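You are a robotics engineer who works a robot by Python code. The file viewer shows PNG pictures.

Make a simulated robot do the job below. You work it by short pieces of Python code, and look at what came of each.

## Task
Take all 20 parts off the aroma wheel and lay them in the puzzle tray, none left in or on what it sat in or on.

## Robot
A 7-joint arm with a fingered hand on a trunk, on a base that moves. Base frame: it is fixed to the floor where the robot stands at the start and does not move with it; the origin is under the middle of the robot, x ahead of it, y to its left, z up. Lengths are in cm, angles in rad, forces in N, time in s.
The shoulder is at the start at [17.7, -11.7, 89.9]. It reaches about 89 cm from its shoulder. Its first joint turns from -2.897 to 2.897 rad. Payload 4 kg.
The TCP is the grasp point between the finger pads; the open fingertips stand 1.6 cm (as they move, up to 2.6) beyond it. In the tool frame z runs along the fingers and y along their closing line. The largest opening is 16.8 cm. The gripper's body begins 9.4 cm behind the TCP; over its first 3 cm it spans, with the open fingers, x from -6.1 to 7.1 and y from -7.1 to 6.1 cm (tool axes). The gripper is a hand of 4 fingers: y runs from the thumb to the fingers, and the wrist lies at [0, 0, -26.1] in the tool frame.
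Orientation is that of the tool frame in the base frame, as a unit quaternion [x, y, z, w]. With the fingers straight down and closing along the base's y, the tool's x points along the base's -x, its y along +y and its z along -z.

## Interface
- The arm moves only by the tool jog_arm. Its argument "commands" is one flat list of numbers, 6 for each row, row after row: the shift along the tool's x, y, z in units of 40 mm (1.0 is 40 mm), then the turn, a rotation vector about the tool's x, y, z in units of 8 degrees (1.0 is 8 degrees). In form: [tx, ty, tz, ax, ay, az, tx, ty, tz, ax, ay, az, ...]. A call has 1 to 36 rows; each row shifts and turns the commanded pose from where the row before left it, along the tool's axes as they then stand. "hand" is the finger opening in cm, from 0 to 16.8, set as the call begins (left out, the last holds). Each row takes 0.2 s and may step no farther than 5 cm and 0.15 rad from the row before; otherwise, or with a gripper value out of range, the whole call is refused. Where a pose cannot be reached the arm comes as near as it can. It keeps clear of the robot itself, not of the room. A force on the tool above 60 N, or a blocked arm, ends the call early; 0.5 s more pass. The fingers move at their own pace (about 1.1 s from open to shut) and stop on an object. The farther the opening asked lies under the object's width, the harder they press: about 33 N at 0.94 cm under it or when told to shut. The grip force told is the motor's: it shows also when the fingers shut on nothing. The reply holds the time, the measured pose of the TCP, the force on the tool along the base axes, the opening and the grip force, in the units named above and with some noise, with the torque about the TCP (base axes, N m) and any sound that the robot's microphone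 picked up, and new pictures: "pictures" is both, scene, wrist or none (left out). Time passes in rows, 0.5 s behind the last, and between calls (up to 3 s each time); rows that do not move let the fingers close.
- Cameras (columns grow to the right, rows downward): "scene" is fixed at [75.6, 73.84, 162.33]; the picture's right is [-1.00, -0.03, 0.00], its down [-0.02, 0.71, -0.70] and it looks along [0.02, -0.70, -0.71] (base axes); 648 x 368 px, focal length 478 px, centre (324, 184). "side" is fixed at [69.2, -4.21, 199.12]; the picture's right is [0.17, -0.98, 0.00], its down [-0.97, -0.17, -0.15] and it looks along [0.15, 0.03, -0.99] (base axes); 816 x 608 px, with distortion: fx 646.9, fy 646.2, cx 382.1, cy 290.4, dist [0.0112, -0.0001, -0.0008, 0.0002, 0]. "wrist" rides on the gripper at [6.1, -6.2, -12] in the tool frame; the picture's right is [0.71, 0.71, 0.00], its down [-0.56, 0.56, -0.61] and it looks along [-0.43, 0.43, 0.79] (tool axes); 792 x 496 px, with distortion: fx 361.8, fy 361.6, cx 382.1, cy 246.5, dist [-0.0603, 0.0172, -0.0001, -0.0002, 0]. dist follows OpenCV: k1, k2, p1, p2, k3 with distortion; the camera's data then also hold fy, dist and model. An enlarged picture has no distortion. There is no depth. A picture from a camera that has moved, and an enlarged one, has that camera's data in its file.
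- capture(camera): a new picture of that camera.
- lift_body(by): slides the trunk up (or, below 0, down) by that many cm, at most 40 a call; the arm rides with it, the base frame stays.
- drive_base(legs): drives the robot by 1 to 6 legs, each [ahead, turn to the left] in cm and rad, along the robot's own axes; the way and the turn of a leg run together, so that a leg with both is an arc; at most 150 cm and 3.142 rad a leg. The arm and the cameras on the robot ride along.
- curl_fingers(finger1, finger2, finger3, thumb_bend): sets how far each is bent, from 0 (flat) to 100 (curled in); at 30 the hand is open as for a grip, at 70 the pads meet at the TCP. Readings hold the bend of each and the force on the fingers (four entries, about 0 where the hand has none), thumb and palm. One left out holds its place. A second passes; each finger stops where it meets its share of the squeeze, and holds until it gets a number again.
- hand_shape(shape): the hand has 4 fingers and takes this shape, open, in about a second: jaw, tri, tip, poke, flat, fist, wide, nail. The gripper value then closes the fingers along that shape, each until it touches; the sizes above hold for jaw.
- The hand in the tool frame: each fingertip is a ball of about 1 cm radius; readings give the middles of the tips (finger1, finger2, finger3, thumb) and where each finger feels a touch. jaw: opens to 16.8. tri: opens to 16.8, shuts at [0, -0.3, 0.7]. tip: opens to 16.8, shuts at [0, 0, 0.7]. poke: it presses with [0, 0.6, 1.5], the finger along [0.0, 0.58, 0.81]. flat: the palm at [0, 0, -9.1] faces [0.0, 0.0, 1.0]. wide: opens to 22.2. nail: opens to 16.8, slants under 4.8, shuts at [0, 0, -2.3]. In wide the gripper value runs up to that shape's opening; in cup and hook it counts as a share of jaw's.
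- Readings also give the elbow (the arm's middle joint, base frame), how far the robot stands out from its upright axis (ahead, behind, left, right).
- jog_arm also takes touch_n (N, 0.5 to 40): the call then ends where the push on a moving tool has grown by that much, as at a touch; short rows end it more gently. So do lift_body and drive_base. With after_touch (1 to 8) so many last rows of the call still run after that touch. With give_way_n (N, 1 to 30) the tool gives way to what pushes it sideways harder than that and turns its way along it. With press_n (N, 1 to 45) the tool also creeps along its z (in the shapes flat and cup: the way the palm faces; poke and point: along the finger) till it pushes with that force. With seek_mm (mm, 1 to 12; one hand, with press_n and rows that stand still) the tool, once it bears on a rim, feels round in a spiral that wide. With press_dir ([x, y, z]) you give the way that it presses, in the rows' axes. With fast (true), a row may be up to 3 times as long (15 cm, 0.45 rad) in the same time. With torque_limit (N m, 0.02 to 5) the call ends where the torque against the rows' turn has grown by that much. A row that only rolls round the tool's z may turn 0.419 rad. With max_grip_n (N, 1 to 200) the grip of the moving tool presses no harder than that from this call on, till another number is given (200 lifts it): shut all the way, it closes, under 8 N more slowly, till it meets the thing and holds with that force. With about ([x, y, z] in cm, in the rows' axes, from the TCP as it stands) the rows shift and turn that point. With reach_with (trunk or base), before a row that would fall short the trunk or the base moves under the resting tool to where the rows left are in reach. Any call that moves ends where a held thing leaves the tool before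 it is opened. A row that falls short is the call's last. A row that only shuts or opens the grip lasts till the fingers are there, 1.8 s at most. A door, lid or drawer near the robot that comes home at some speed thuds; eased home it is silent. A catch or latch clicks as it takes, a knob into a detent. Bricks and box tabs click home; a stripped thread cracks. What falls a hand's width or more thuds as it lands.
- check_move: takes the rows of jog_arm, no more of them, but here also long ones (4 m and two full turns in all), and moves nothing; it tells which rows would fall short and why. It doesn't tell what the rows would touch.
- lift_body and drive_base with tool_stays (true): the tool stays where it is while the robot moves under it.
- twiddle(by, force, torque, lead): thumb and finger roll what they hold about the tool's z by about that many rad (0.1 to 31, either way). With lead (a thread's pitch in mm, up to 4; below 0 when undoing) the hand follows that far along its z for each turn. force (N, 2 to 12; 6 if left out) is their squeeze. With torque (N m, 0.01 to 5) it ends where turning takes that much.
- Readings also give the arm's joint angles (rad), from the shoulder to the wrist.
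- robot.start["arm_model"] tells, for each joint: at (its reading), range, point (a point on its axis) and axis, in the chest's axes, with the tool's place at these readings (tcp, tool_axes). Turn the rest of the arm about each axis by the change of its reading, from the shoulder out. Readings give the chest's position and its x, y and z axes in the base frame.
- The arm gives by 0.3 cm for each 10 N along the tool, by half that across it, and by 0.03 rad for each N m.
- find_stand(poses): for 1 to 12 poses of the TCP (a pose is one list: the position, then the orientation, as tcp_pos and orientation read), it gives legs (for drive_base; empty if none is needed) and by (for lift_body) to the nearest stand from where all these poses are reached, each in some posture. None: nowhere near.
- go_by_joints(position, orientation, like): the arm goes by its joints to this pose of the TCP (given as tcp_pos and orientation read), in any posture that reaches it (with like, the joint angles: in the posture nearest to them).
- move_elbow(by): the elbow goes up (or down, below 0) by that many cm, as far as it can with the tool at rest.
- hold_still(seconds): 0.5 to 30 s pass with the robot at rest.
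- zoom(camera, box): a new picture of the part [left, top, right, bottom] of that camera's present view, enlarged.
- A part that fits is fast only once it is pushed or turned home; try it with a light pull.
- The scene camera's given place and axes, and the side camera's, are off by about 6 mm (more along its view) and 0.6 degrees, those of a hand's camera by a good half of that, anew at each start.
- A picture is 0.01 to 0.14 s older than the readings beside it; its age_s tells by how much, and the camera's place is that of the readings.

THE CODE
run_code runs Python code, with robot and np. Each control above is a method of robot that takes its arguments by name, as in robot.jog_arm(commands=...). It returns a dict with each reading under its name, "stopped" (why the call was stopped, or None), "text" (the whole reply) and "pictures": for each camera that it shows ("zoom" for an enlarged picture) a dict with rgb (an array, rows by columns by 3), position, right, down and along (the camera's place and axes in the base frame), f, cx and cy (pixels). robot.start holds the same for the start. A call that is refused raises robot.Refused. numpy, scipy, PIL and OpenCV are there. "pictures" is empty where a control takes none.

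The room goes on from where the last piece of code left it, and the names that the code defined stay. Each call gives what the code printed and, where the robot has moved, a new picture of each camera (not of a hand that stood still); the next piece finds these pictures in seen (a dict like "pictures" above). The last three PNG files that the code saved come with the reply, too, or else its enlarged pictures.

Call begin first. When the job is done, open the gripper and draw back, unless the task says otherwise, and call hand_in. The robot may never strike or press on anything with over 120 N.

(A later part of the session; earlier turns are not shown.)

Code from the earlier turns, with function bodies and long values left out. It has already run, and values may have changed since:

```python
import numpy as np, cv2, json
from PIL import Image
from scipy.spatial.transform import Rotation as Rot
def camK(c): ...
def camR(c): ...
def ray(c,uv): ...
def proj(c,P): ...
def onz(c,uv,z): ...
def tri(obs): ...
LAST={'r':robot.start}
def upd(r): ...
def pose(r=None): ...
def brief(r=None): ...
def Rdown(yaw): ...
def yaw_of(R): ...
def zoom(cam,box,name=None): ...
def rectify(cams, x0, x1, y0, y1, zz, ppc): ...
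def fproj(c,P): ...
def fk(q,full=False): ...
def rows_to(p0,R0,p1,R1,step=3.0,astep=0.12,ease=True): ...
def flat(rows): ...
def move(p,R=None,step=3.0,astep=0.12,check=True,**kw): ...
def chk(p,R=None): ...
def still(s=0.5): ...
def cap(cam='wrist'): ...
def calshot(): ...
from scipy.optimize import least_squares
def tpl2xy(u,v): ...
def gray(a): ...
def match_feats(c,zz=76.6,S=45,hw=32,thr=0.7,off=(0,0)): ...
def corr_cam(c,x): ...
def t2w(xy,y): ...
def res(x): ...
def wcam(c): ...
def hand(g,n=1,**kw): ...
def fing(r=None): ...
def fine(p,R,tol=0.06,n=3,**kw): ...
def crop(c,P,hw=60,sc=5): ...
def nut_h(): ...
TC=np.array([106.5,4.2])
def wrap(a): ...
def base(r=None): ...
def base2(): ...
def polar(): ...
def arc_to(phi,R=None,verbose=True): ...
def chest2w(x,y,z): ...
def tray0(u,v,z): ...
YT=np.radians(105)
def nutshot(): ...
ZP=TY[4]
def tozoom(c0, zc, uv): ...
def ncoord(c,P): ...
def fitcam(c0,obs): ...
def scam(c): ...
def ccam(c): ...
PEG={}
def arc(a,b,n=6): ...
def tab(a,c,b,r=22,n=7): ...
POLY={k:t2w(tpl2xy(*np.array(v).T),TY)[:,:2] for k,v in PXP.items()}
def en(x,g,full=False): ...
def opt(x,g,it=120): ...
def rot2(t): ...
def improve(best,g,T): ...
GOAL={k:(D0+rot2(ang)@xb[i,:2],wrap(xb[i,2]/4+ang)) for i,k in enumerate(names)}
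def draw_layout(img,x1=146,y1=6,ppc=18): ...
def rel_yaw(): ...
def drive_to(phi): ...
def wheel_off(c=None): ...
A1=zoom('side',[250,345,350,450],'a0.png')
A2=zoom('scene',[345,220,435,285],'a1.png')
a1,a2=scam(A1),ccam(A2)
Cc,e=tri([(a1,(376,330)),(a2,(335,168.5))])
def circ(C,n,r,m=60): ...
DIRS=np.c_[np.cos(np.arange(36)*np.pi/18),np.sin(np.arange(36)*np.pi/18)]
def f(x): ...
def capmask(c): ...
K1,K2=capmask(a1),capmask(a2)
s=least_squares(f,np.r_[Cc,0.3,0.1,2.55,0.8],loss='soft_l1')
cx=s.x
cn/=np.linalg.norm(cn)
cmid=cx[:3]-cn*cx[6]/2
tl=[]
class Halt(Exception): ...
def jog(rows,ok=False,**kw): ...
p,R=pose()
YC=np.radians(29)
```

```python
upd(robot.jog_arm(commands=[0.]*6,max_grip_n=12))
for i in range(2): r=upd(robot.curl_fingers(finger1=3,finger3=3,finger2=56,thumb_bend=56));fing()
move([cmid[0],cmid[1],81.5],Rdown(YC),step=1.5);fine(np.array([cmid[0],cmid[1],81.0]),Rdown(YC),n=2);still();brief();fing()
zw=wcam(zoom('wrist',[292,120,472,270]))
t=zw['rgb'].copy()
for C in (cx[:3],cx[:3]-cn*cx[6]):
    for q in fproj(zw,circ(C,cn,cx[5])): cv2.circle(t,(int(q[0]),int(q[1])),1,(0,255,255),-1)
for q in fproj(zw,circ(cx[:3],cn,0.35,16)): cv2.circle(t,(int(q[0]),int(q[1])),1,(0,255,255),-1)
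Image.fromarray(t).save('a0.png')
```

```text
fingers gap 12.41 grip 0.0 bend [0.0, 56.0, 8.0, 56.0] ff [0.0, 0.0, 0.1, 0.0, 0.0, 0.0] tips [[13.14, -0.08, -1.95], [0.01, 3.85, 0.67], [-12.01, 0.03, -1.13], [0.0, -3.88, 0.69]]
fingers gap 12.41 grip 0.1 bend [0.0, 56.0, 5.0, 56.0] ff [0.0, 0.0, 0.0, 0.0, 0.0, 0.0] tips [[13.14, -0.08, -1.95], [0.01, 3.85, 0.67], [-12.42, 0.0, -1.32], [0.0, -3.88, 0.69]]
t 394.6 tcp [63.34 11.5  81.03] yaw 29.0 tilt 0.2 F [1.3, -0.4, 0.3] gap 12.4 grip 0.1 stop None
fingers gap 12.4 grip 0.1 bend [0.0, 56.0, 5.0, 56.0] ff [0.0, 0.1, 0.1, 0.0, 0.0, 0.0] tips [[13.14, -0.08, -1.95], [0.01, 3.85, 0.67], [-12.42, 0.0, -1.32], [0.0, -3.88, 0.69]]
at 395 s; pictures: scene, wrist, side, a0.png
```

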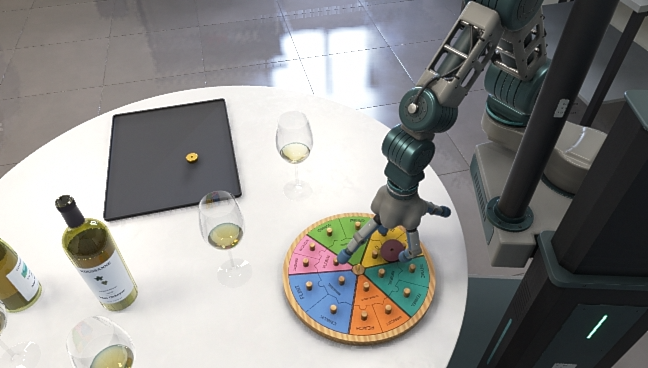

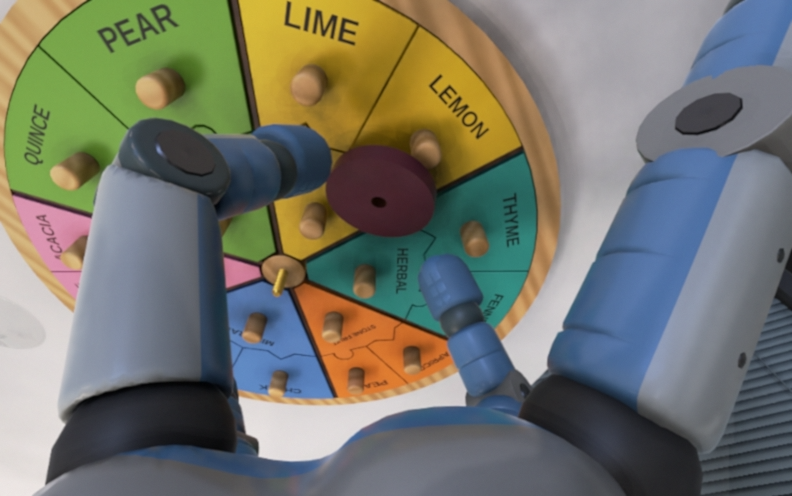

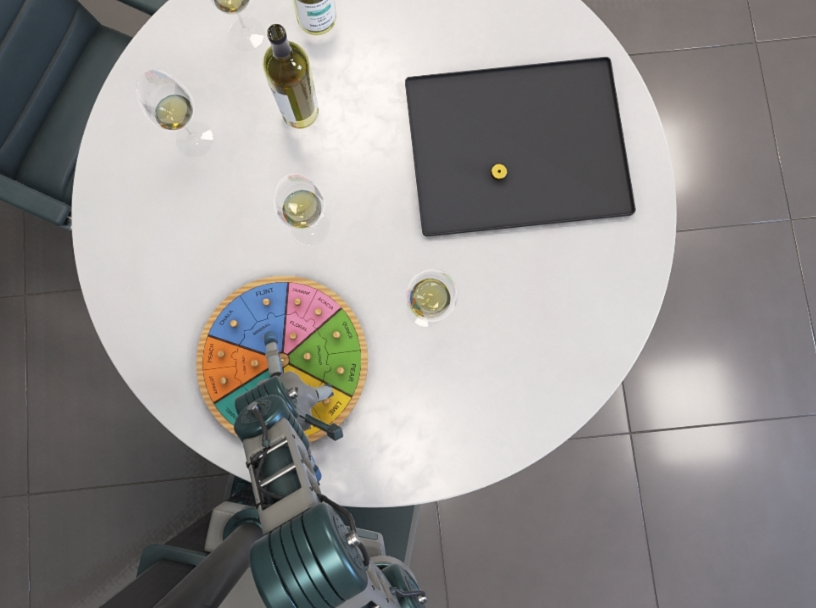

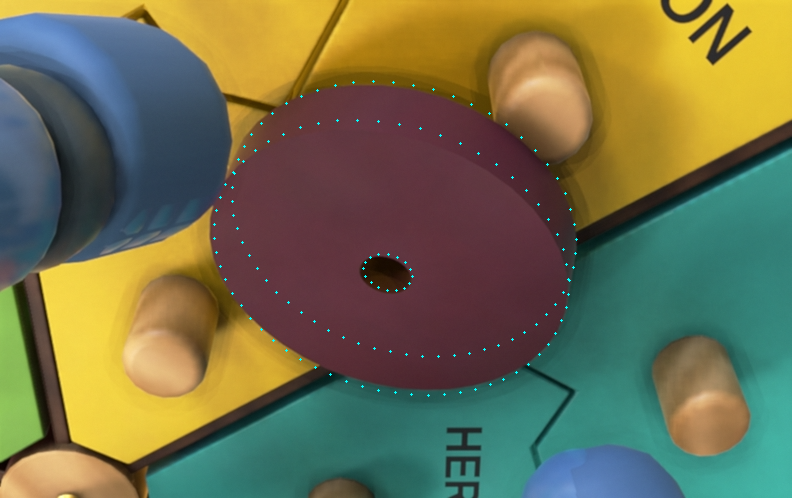

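```python
tg=np.array([cmid[0],cmid[1],78.42])
r=move(tg,Rdown(YC),step=0.25,touch_n=2.5);brief();fing()
if not r['stopped']:
    fine(tg,Rdown(YC),n=2,touch_n=2.5);brief();fing()
    r=upd(robot.curl_fingers(finger2=58,thumb_bend=58));fing();print(r.get('touch'))
zoom('wrist',[292,120,472,290],'a0.png');
```

```text
t 397.5 tcp [63.29 11.69 78.3 ] yaw 29.0 tilt 0.3 F [-0.4, -0.6, 0.1] gap 12.4 grip 0.1 stop None
fingers gap 12.4 grip 0.1 bend [0.0, 56.0, 5.0, 56.0] ff [0.0, 0.1, 0.1, 0.0, 0.0, 0.1] tips [[13.14, -0.08, -1.95], [0.01, 3.85, 0.67], [-12.42, 0.0, -1.32], [0.0, -3.88, 0.69]]
t 398.6 tcp [63.46 11.61 78.47] yaw 29.1 tilt 0.5 F [0.4, 0.0, -0.8] gap 12.4 grip 0.1 stop None
fingers gap 12.4 grip 0.1 bend [0.0, 56.0, 5.0, 56.0] ff [0.0, 0.1, 0.0, 0.0, 0.0, 0.1] tips [[13.14, -0.08, -1.95], [0.01, 3.85, 0.67], [-12.42, 0.0, -1.32], [0.0, -3.88, 0.69]]
fingers gap 12.34 grip 0.0 bend [0.0, 57.0, 5.0, 57.0] ff [0.0, 0.0, 0.0, 0.0, 0.0, 0.1] tips [[13.14, -0.08, -1.95], [-0.08, 3.72, 0.66], [-12.42, 0.0, -1.32], [0.03, -3.75, 0.74]]
None
at 400 s; pictures: scene, wrist, side, a0.png
```

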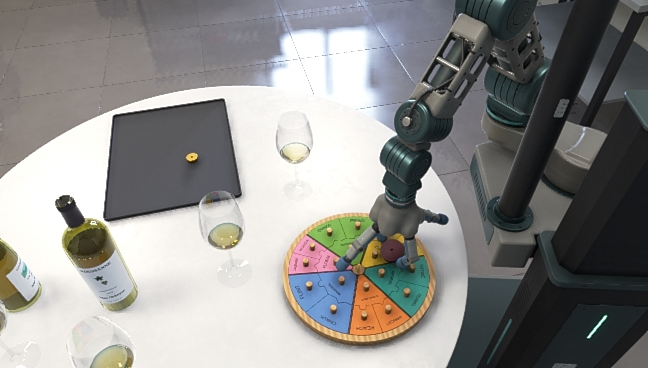

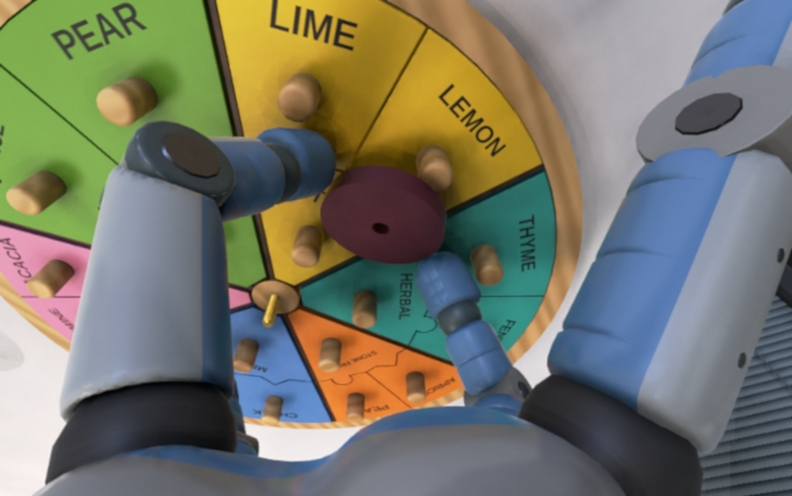

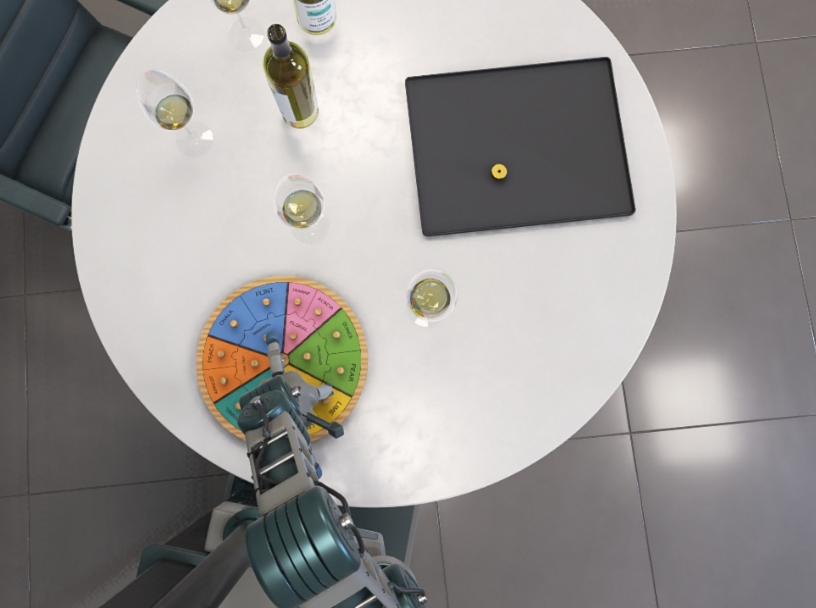

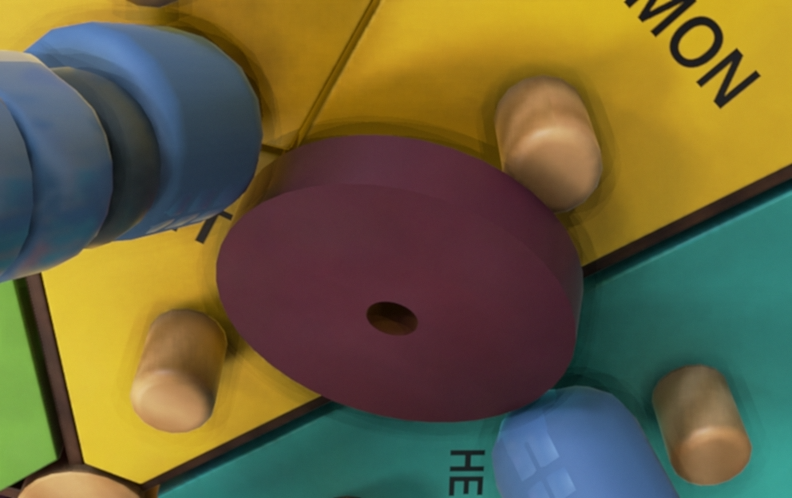

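```python
zw=wcam(zoom('wrist',[292,120,472,290]));p,R=pose()
Ch=onz(zw,(392,318),78.19);m_=Ch-cn*0.42;e=R.T@(m_-p);print(Ch,e)
if abs(e[0])>0.08 or abs(e[1])>0.1:
    jog([[e[0]/4,e[1]/4,0.05/4,0,0,0]]);brief()
r=upd(robot.curl_fingers(finger2=59.5,thumb_bend=59.5));fing();print(r.get('touch'))
r=upd(robot.curl_fingers(finger2=72,thumb_bend=72));fing();print(r.get('touch'))
r=still(1);brief();fing();print(r.get('touch'))
zoom('wrist',[292,120,472,290],'a0.png');
```

```text
[63.217 11.536 78.19 ] [0.365 0.069 0.821]
t 400.1 tcp [63.13 11.68 78.57] yaw 29.1 tilt 0.5 F [0.0, 1.0, 0.3] gap 12.34 grip 0.0 stop None
fingers gap 12.21 grip 2.9 bend [0.0, 58.0, 5.0, 59.0] ff [0.1, 3.0, 0.1, 0.0, 3.1, 0.1] tips [[13.14, -0.08, -1.95], [0.1, 3.26, 0.7], [-12.42, 0.0, -1.32], [-0.04, -3.21, 0.65]]
[None, [-0.07, 2.61, 0.71], None, [0.16, -2.5, 0.69]]
fingers gap 12.27 grip 2.1 bend [0.0, 58.0, 5.0, 62.0] ff [0.0, 2.4, 0.1, 0.0, 3.1, 0.1] tips [[13.14, -0.08, -1.95], [-0.03, 3.43, 1.04], [-12.42, 0.0, -1.32], [-0.06, -3.28, 0.85]]
[None, [-0.11, 2.58, 1.0], None, [0.13, -2.43, 0.95]]
t 403.3 tcp [63.13 11.65 78.61] yaw 29.1 tilt 0.5 F [1.0, -1.5, 2.6] gap 12.27 grip 2.1 stop None
fingers gap 12.27 grip 2.1 bend [0.0, 58.0, 5.0, 62.0] ff [0.0, 2.4, 0.0, 0.0, 3.1, 0.1] tips [[13.14, -0.08, -1.95], [-0.03, 3.43, 1.04], [-12.42, 0.0, -1.32], [-0.06, -3.28, 0.85]]
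[None, [-0.06, 2.6, 1.03], None, [0.08, -2.31, 0.87]]
at 403 s; pictures: scene, wrist, side, a0.png
```

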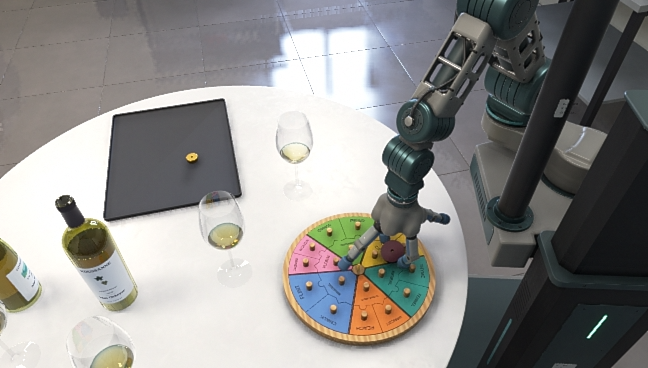

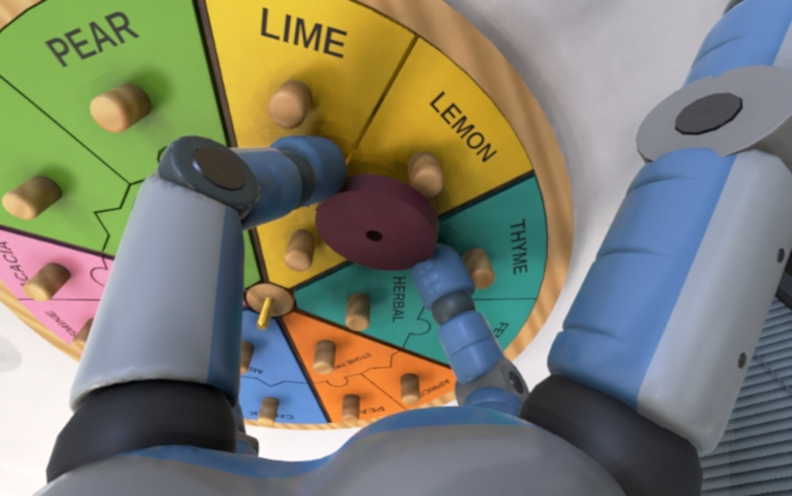

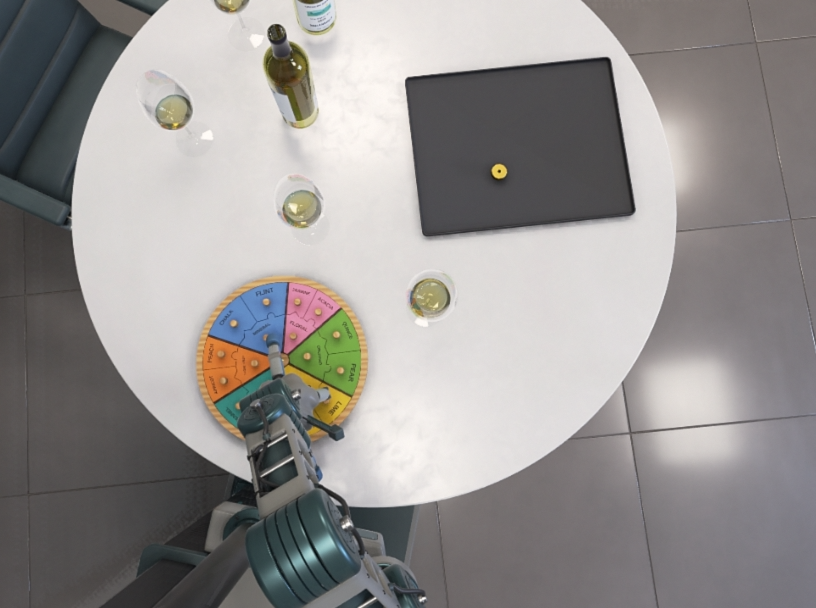

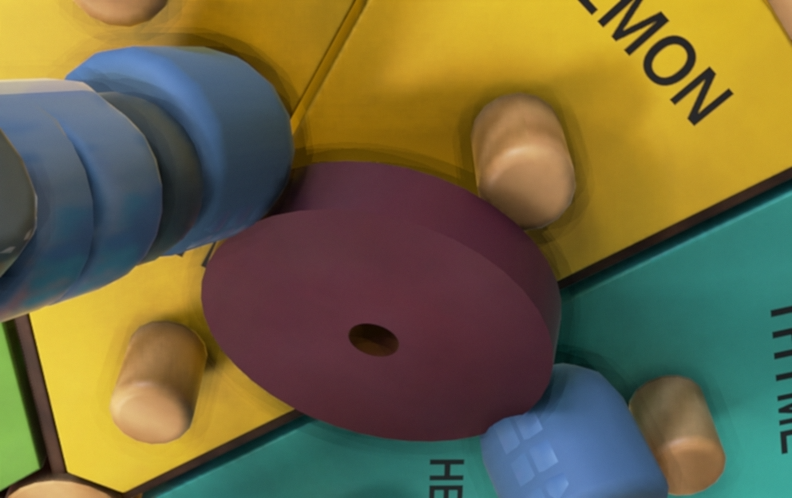

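```python
r=jog([[0,0,-0.075,0,0,0]]*3);brief();fing();print(r.get('touch'))
r=jog([[0]*6]*2,max_grip_n=24);fing();print(r.get('touch'))
r=upd(robot.curl_fingers(finger2=63,thumb_bend=63));fing();print(r.get('touch'))
r=still(1.5);brief();fing();print(r.get('touch'))
zoom('wrist',[292,120,472,290],'a0.png');zoom('scene',[345,210,435,275],'a1.png');
```

```text
t 404.3 tcp [62.94 11.49 79.43] yaw 29.1 tilt 0.5 F [0.4, -0.2, -0.2] gap 12.27 grip 2.1 stop None
fingers gap 12.27 grip 2.1 bend [0.0, 57.0, 5.0, 62.0] ff [0.0, 2.3, 0.0, 0.0, 2.3, 0.1] tips [[13.14, -0.08, -1.95], [-0.02, 3.48, 0.96], [-12.42, 0.0, -1.32], [-0.06, -3.28, 0.85]]
[None, [-0.03, 2.67, 0.93], None, [0.08, -2.41, 0.88]]
fingers gap 11.79 grip 2.6 bend [0.0, 57.0, 5.0, 63.0] ff [0.0, 2.4, 0.1, 0.0, 2.4, 0.0] tips [[12.72, 0.08, -1.47], [-0.01, 3.54, 1.15], [-12.42, 0.0, -1.32], [0.0, -3.11, 1.06]]
[None, [-0.11, 2.75, 1.11], None, [0.04, -2.27, 0.98]]
fingers gap 11.43 grip 11.6 bend [0.0, 53.0, 5.0, 63.0] ff [0.1, 11.1, 0.0, 0.0, 11.1, 0.0] tips [[12.52, 0.02, -1.51], [0.02, 4.28, 1.25], [-12.42, 0.0, -1.32], [-0.02, -2.13, 0.43]]
[None, [0.0, 3.58, 1.11], None, [0.01, -1.44, 0.44]]
t 407.6 tcp [62.95 11.46 79.42] yaw 29.1 tilt 0.5 F [0.1, -1.0, 0.1] gap 11.4 grip 10.7 stop None
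fingers gap 11.4 grip 10.7 bend [0.0, 53.0, 5.0, 63.0] ff [0.0, 11.1, 0.0, 0.1, 11.2, 0.0] tips [[12.52, 0.02, -1.51], [0.02, 4.28, 1.25], [-12.42, 0.0, -1.32], [-0.03, -1.98, 0.32]]
[None, [-0.01, 3.75, 1.14], None, [-0.03, -1.33, 0.53]]
at 408 s; pictures: scene, wrist, side, a0.png, a1.png
```

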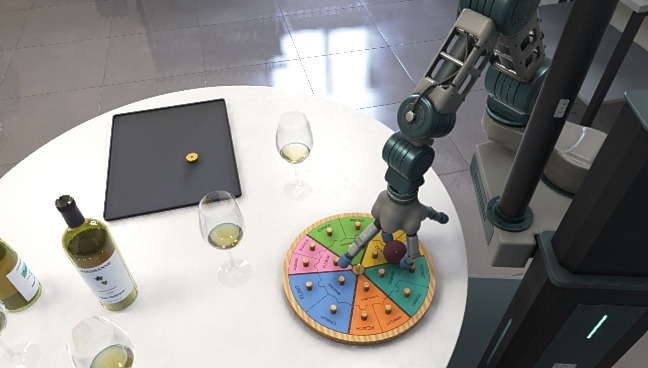

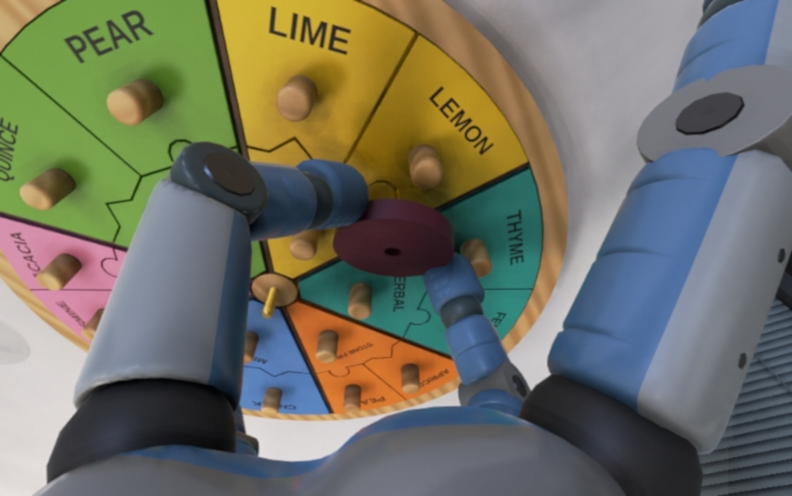

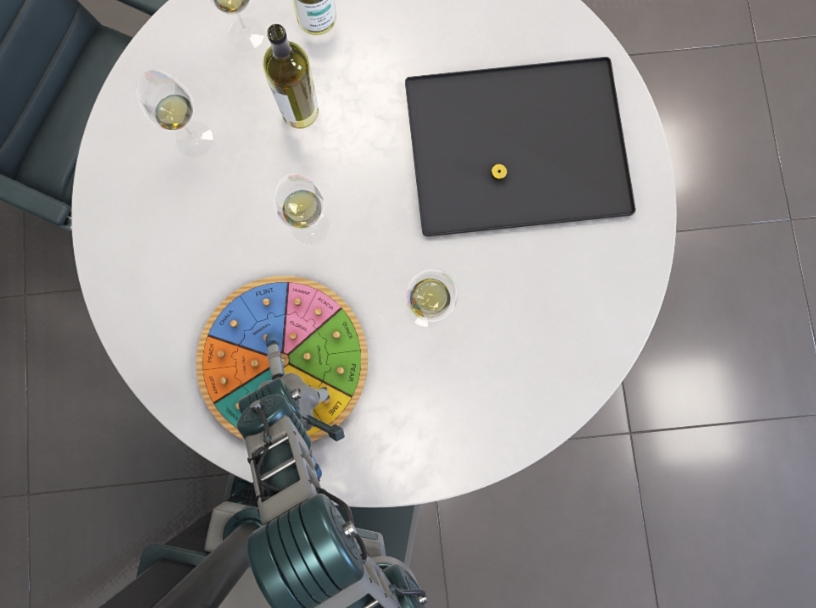

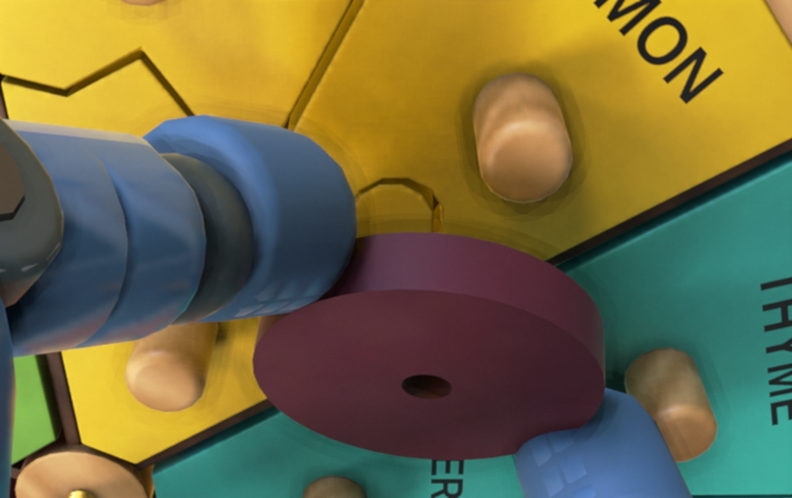

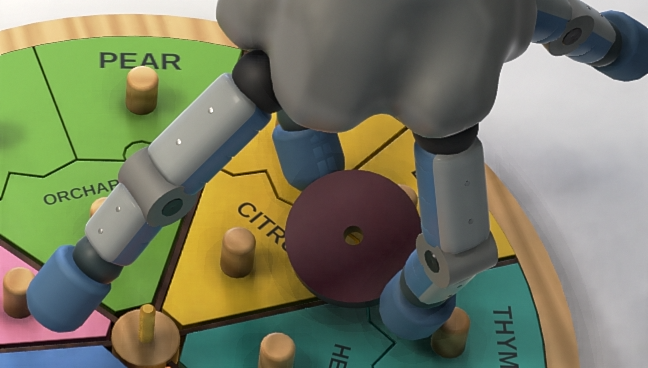

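```python
def holepos():
    c=cap()[0];g=c['rgb'].astype(float).sum(2)
    w=cv2.GaussianBlur(g,(0,0),2)-cv2.GaussianBlur(g,(0,0),7);sub=w[238:268,372:412];b,a=np.unravel_index(sub.argmin(),sub.shape);return (a+372,b+238)
print(holepos())
for i in range(2):
    r=still(3);fing();print(r.get('touch'),holepos())
r=jog([[0,0,-0.1,0,0,0]]*3)
for i in range(2):
    r=jog([[0,0,0,0,0,0.8]]*2+[[0,0,0,0,0,-0.8]]*2+[[0.25,0,0,0,0,0]]*2+[[-0.25,0,0,0,0,0]]*2);fing();print(r.get('touch'),holepos())
```

```text
(np.int64(390), np.int64(251))
fingers gap 11.4 grip 11.5 bend [0.0, 53.0, 5.0, 63.0] ff [0.0, 11.2, 0.0, 0.1, 11.1, 0.0] tips [[12.52, 0.02, -1.51], [0.02, 4.28, 1.25], [-12.42, 0.0, -1.32], [-0.03, -1.98, 0.32]]
[None, [0.02, 3.77, 1.09], None, [-0.02, -1.27, 0.56]] (np.int64(390), np.int64(251))
fingers gap 11.4 grip 11.5 bend [0.0, 53.0, 5.0, 63.0] ff [0.0, 11.2, 0.1, 0.0, 11.2, 0.0] tips [[12.52, 0.02, -1.51], [0.02, 4.28, 1.25], [-12.42, 0.0, -1.32], [-0.03, -1.98, 0.32]]
[None, [0.01, 3.74, 1.07], None, [-0.02, -1.25, 0.48]] (np.int64(390), np.int64(251))
fingers gap 11.4 grip 10.9 bend [0.0, 53.0, 5.0, 63.0] ff [0.0, 11.2, 0.0, 0.1, 11.2, 0.0] tips [[12.52, 0.02, -1.51], [0.02, 4.28, 1.25], [-12.42, 0.0, -1.32], [-0.03, -1.98, 0.32]]
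[None, [0.04, 3.67, 1.21], None, [-0.03, -1.27, 0.53]] (np.int64(390), np.int64(251))
fingers gap 11.4 grip 11.1 bend [0.0, 53.0, 5.0, 63.0] ff [0.0, 11.2, 0.0, 0.1, 11.2, 0.0] tips [[12.52, 0.02, -1.51], [0.02, 4.28, 1.25], [-12.42, 0.0, -1.32], [-0.03, -1.98, 0.32]]
[None, [0.03, 3.73, 1.1], None, [0.06, -1.32, 0.51]] (np.int64(390), np.int64(251))
at 418 s; pictures: scene, wrist, side
```

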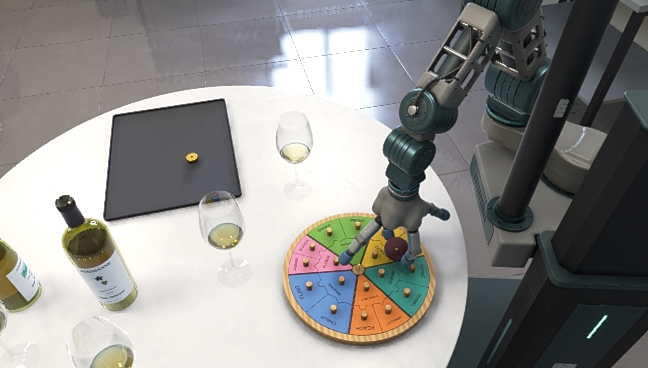

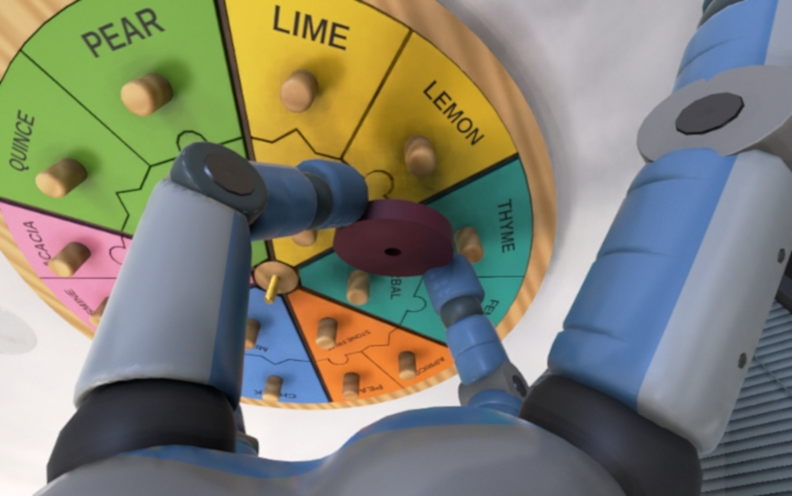

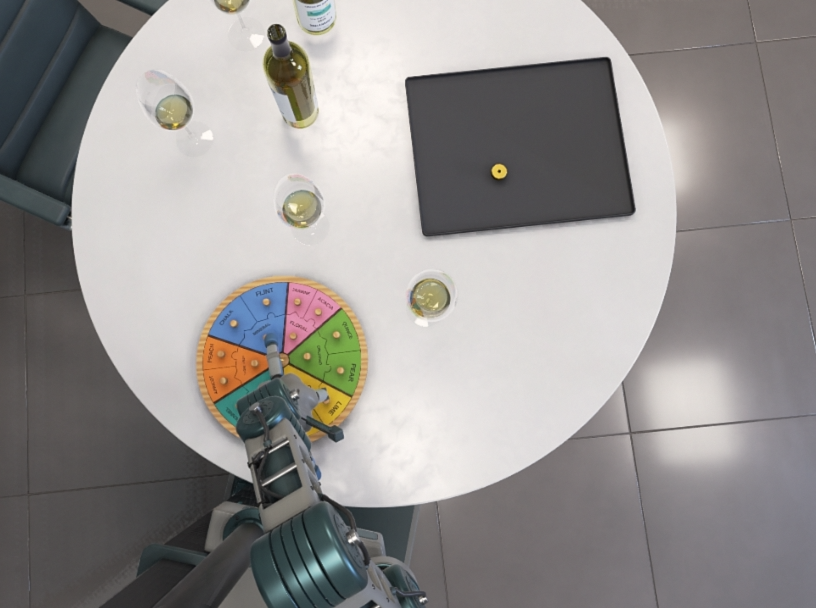

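```python
def held_ok(th=3):
    ff=LAST['r']['finger forces']
    if max(ff[:5])<th: fing();raise Halt('lost')
p,R=pose();move(p+[0,0,1.6],R,step=0.8)
h=base()[1]
move(chest2w(0,36.5,82.3),Rdown(h+np.radians(145)),step=1.2,astep=0.08);brief();fing();print(holepos(),LAST['r']['joint angles'],LAST['r']['elbow'])
held_ok()
for ph in (200,230,260,284):
    arc_to(ph);held_ok();print(holepos(),np.linalg.norm(pose()[0][:2]-TC))
    if LAST['r']['stopped']: raise Halt(LAST['r']['stopped'])
brief();fing()
```

```text
t 421.2 tcp [62.1   6.26 82.39] yaw 53.8 tilt 0.3 F [-0.7, -0.6, -0.7] gap 11.4 grip 11.3 stop None
fingers gap 11.4 grip 11.3 bend [0.0, 53.0, 5.0, 63.0] ff [0.0, 11.2, 0.0, 0.1, 11.3, 0.0] tips [[12.52, 0.02, -1.51], [0.02, 4.28, 1.25], [-12.42, 0.0, -1.32], [-0.03, -1.98, 0.32]]
(np.int64(390), np.int64(251)) [-0.796, -1.395, 0.361, 2.25, -0.002, 0.529, -1.909] [47.56, -3.98, 131.54]
legs [[31.387, 0.379]] -> [200.6  80.6   0.1] t 423.4 None
(np.int64(372), np.int64(267)) 44.313163958354416
legs [[41.408, 0.49]] -> [229.8  81.   -1.4] t 426.4 None
(np.int64(372), np.int64(267)) 44.80298762359493
legs [[42.788, 0.574]] -> [260.7  81.8   0.5] t 429.1 None
(np.int64(372), np.int64(267)) 45.02068968818671
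legs [[0.0, 0.037], [33.122, 0.361]] -> [284.2  80.8  -0.8] t 431.7 None
(np.int64(389), np.int64(251)) 44.41321650139743
t 431.7 tcp [117.73 -38.77  82.09] yaw 159.0 tilt 0.3 F [-0.7, -0.6, 0.1] gap 11.4 grip 11.8 stop None
fingers gap 11.4 grip 11.8 bend [0.0, 53.0, 5.0, 63.0] ff [0.0, 11.1, 0.1, 0.0, 11.1, 0.0] tips [[12.52, 0.02, -1.51], [0.02, 4.28, 1.25], [-12.42, 0.0, -1.32], [-0.03, -1.98, 0.32]]
at 432 s; pictures: scene, wrist, side
```

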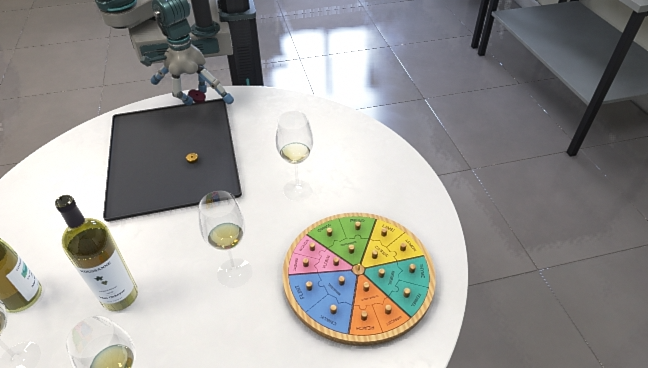

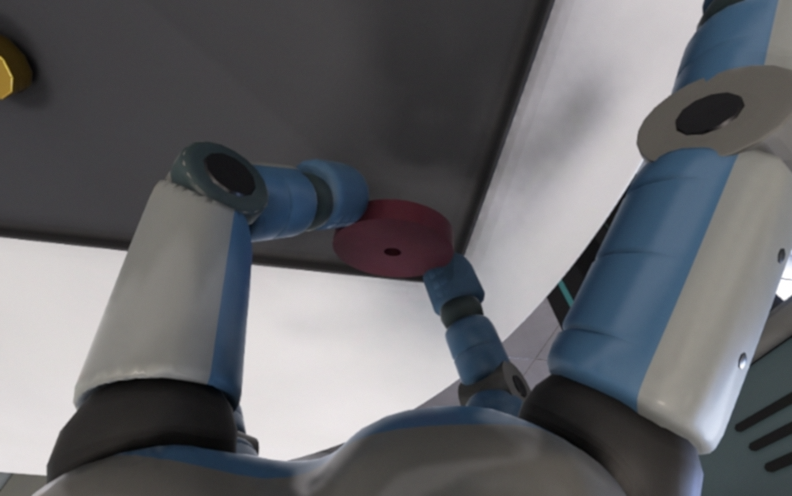

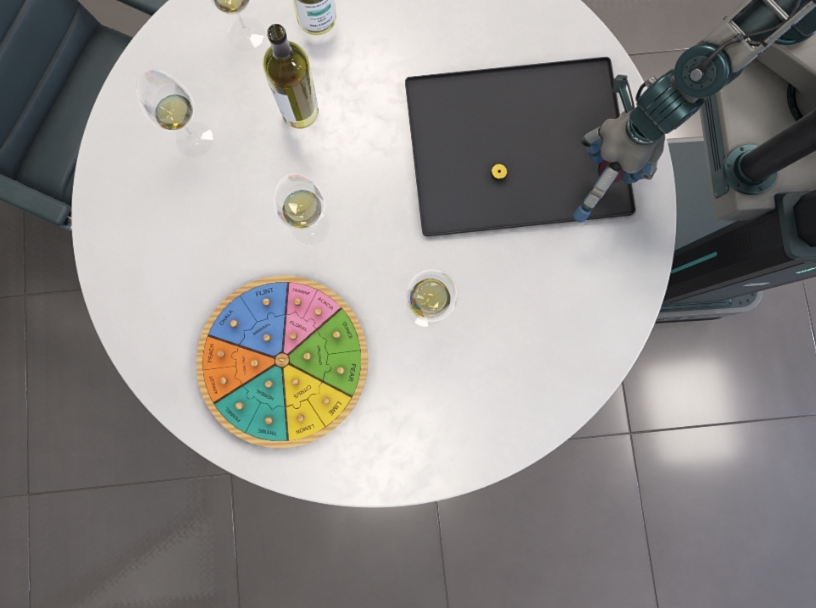

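```python
Rc=Rdown(np.radians(115))@Rot.from_euler('x',-8,degrees=True).as_matrix()
g_=GOAL['CAP'][0];offc=Rc@np.array([0,1.2,0.8]);xy=g_-offc[:2]
move([*xy,82],Rc,step=1.5,astep=0.08);held_ok()
fine(np.r_[xy,78],Rc,step=1.0,n=2);brief()
r=move(np.r_[xy,75.6],Rc,step=0.15,touch_n=2.5);brief();fing();print(r.get('touch'))
zoom('scene',[110,120,210,190],'a1.png');
```

```text
t 437.7 tcp [127.59 -21.73  78.09] yaw 115.1 tilt 8.1 F [-0.1, -0.8, -0.3] gap 11.4 grip 11.4 stop None
t 441.5 tcp [127.37 -21.69  76.74] yaw 115.1 tilt 7.9 F [-4.4, -2.8, 16.0] gap 11.55 grip 14.7 stop stopped in row 17: the force on the tool changed by as much as was asked; the commanded pose now lies on the row's line, as far along as the tool got
fingers gap 11.55 grip 14.7 bend [0.0, 55.0, 5.0, 64.0] ff [0.0, 6.8, 0.0, 0.1, 22.7, 0.0] tips [[12.52, 0.02, -1.51], [0.06, 3.93, 1.15], [-12.4, 0.06, -1.43], [0.03, -2.49, 0.97]]
[None, [-0.02, 3.17, 1.08], None, [0.13, -2.44, 1.59]]
at 442 s; pictures: scene, wrist, side, a1.png
```

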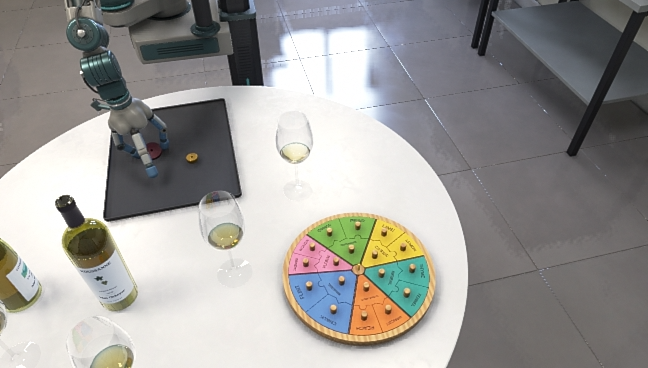

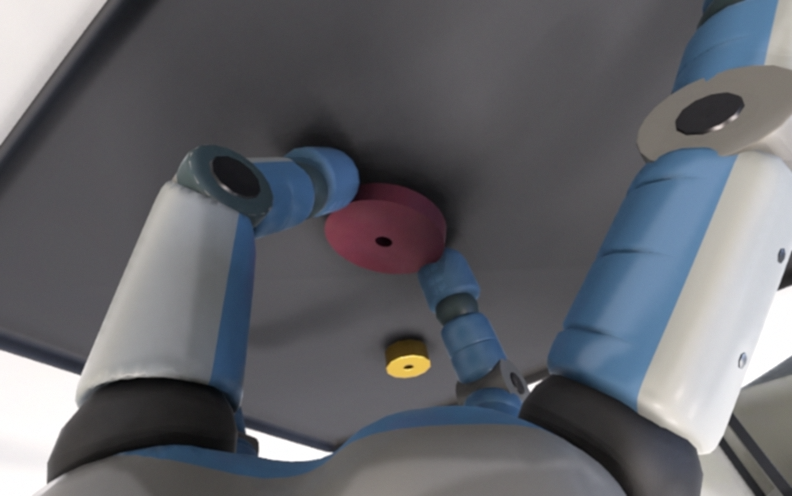

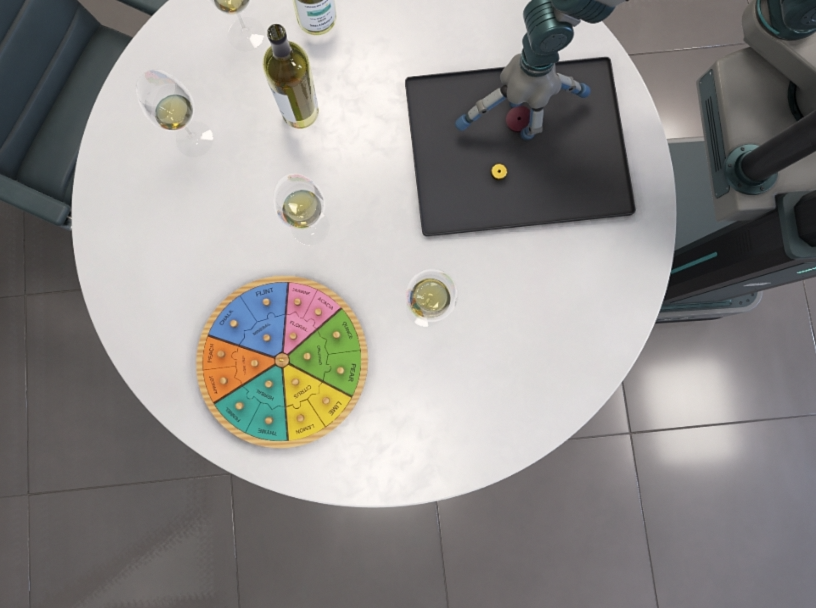

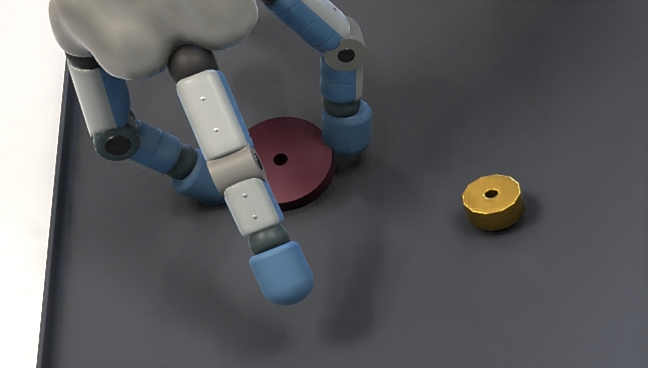

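```python
r=jog([[0,0,-0.05,0,0,0]]);brief();fing()
r=upd(robot.curl_fingers(finger2=50,thumb_bend=56));brief();fing()
p,R=pose();move(p+[0,0,3],R,step=0.8);move(p+[0,-3,14],Rdown(YT),step=2.5);brief()
upd(robot.hand_shape(shape='jaw'));hand(3.6,n=6,max_grip_n=200);fing()
```

```text
t 442.4 tcp [127.84 -21.53  76.78] yaw 114.7 tilt 7.7 F [1.7, -0.1, 10.5] gap 11.55 grip 15.2 stop None
fingers gap 11.55 grip 15.2 bend [0.0, 55.0, 5.0, 64.0] ff [0.0, 9.6, 0.0, 0.0, 20.0, 0.0] tips [[12.52, 0.02, -1.51], [-0.01, 4.0, 1.23], [-12.4, 0.06, -1.43], [-0.03, -2.38, 0.72]]
t 443.7 tcp [127.64 -21.52  76.93] yaw 114.6 tilt 7.0 F [-0.1, -0.9, 14.6] gap 12.21 grip 7.4 stop None
fingers gap 12.21 grip 7.4 bend [0.0, 51.0, 5.0, 53.0] ff [0.0, 0.0, 0.0, 0.0, 14.7, 0.0] tips [[12.52, 0.02, -1.51], [0.05, 4.9, 1.27], [-12.4, 0.06, -1.43], [-0.01, -4.81, 0.78]]
t 447.1 tcp [127.58 -24.65  90.93] yaw 105.0 tilt 0.3 F [0.1, 0.5, -0.2] gap 11.89 grip 0.2 stop None
jaw gap 3.55 grip 0.0 bend [62.0, 62.0, 62.0, 62.0] ff [0.0, 0.1, 0.1, 0.1, 0.1, 0.0] tips [[2.7, -0.05, 0.69], [0.01, 2.71, 0.75], [-2.7, 0.01, 0.75], [-0.08, -2.69, 0.71]]
at 451 s; pictures: scene, wrist, side
```

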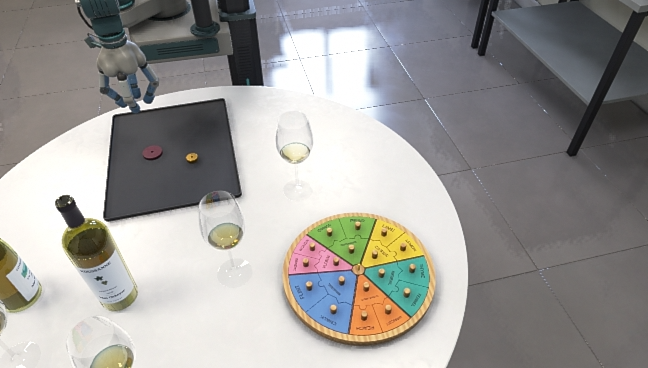

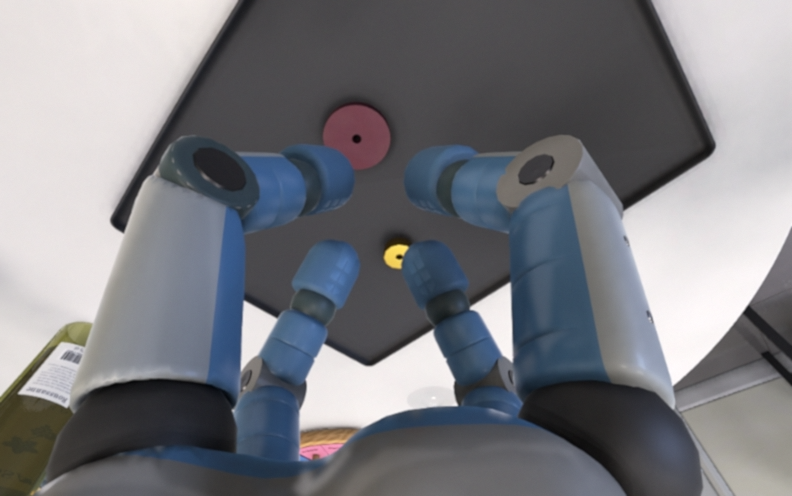

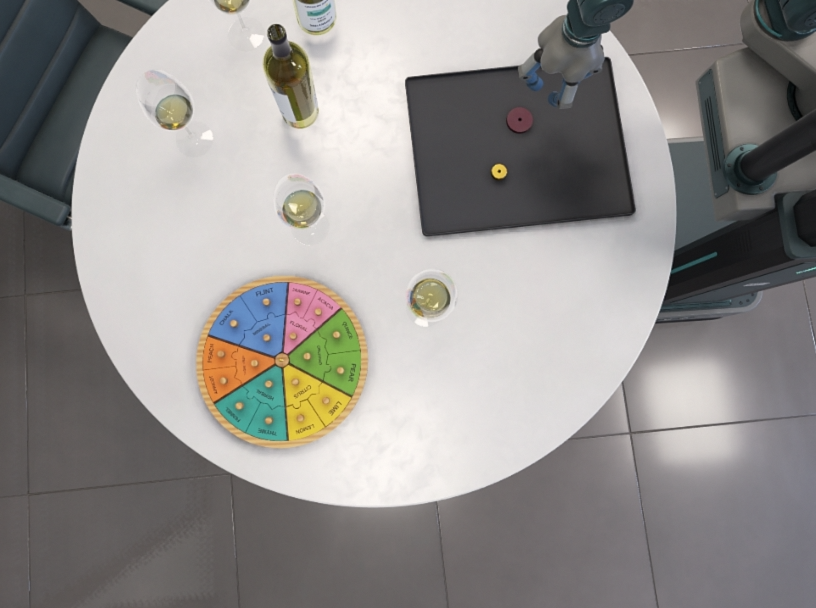

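```python
r=hand(0,n=8,max_grip_n=10);fing();print(r.get('touch'))
wc,_=cap();Image.fromarray(wc['rgb']).save('a1.png')
r=hand(3.2,n=5);fing()
ZT=74.45
def tray_view(zz=75.2,ppc=18):
    cs=[scam(zoom('side',b)) for b in ([395,45,545,165],[505,45,655,165],[395,135,545,250],[505,135,655,250])]
    return rectify(cs,94,146,-50,6,zz,ppc),cs
def wheel_view(zz=None,ppc=24):
    cs=[scam(zoom('side',b)) for b in [[190,270,326,371],[240,270,376,371],[190,350,326,451],[240,350,376,451]]]
    return rectify(cs,53.5,87.5,-1.5,32.5,zz or ZP,ppc),cs
tv,cs=tray_view();Image.fromarray(draw_layout(tv)).save('a0.png')
wv,wcs=wheel_view()
for k in POLY:
    cv2.polylines(wv,[(np.c_[(32.5-POLY[k][:,1])*24,(87.5-POLY[k][:,0])*24]*16-8).astype(np.int32)],True,(255,255,255),1,cv2.LINE_AA,4)
Image.fromarray(wv).save('a2.png')
```

```text
jaw gap 0.0 grip 9.8 bend [69.0, 70.0, 69.0, 70.0] ff [0.1, 0.0, 0.0, 0.0, 0.0, 0.1] tips [[1.12, 0.05, 0.8], [-0.05, 0.92, 0.74], [-1.07, 0.03, 0.8], [0.03, -0.84, 0.87]]
None
jaw gap 3.19 grip 0.0 bend [63.0, 62.0, 63.0, 62.0] ff [0.0, 0.0, 0.0, 0.1, 0.0, 0.0] tips [[2.54, -0.05, 0.68], [0.01, 2.54, 0.67], [-2.55, 0.0, 0.7], [0.02, -2.53, 0.7]]
at 456 s; pictures: scene, wrist, side, a1.png, a0.png, a2.png
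```

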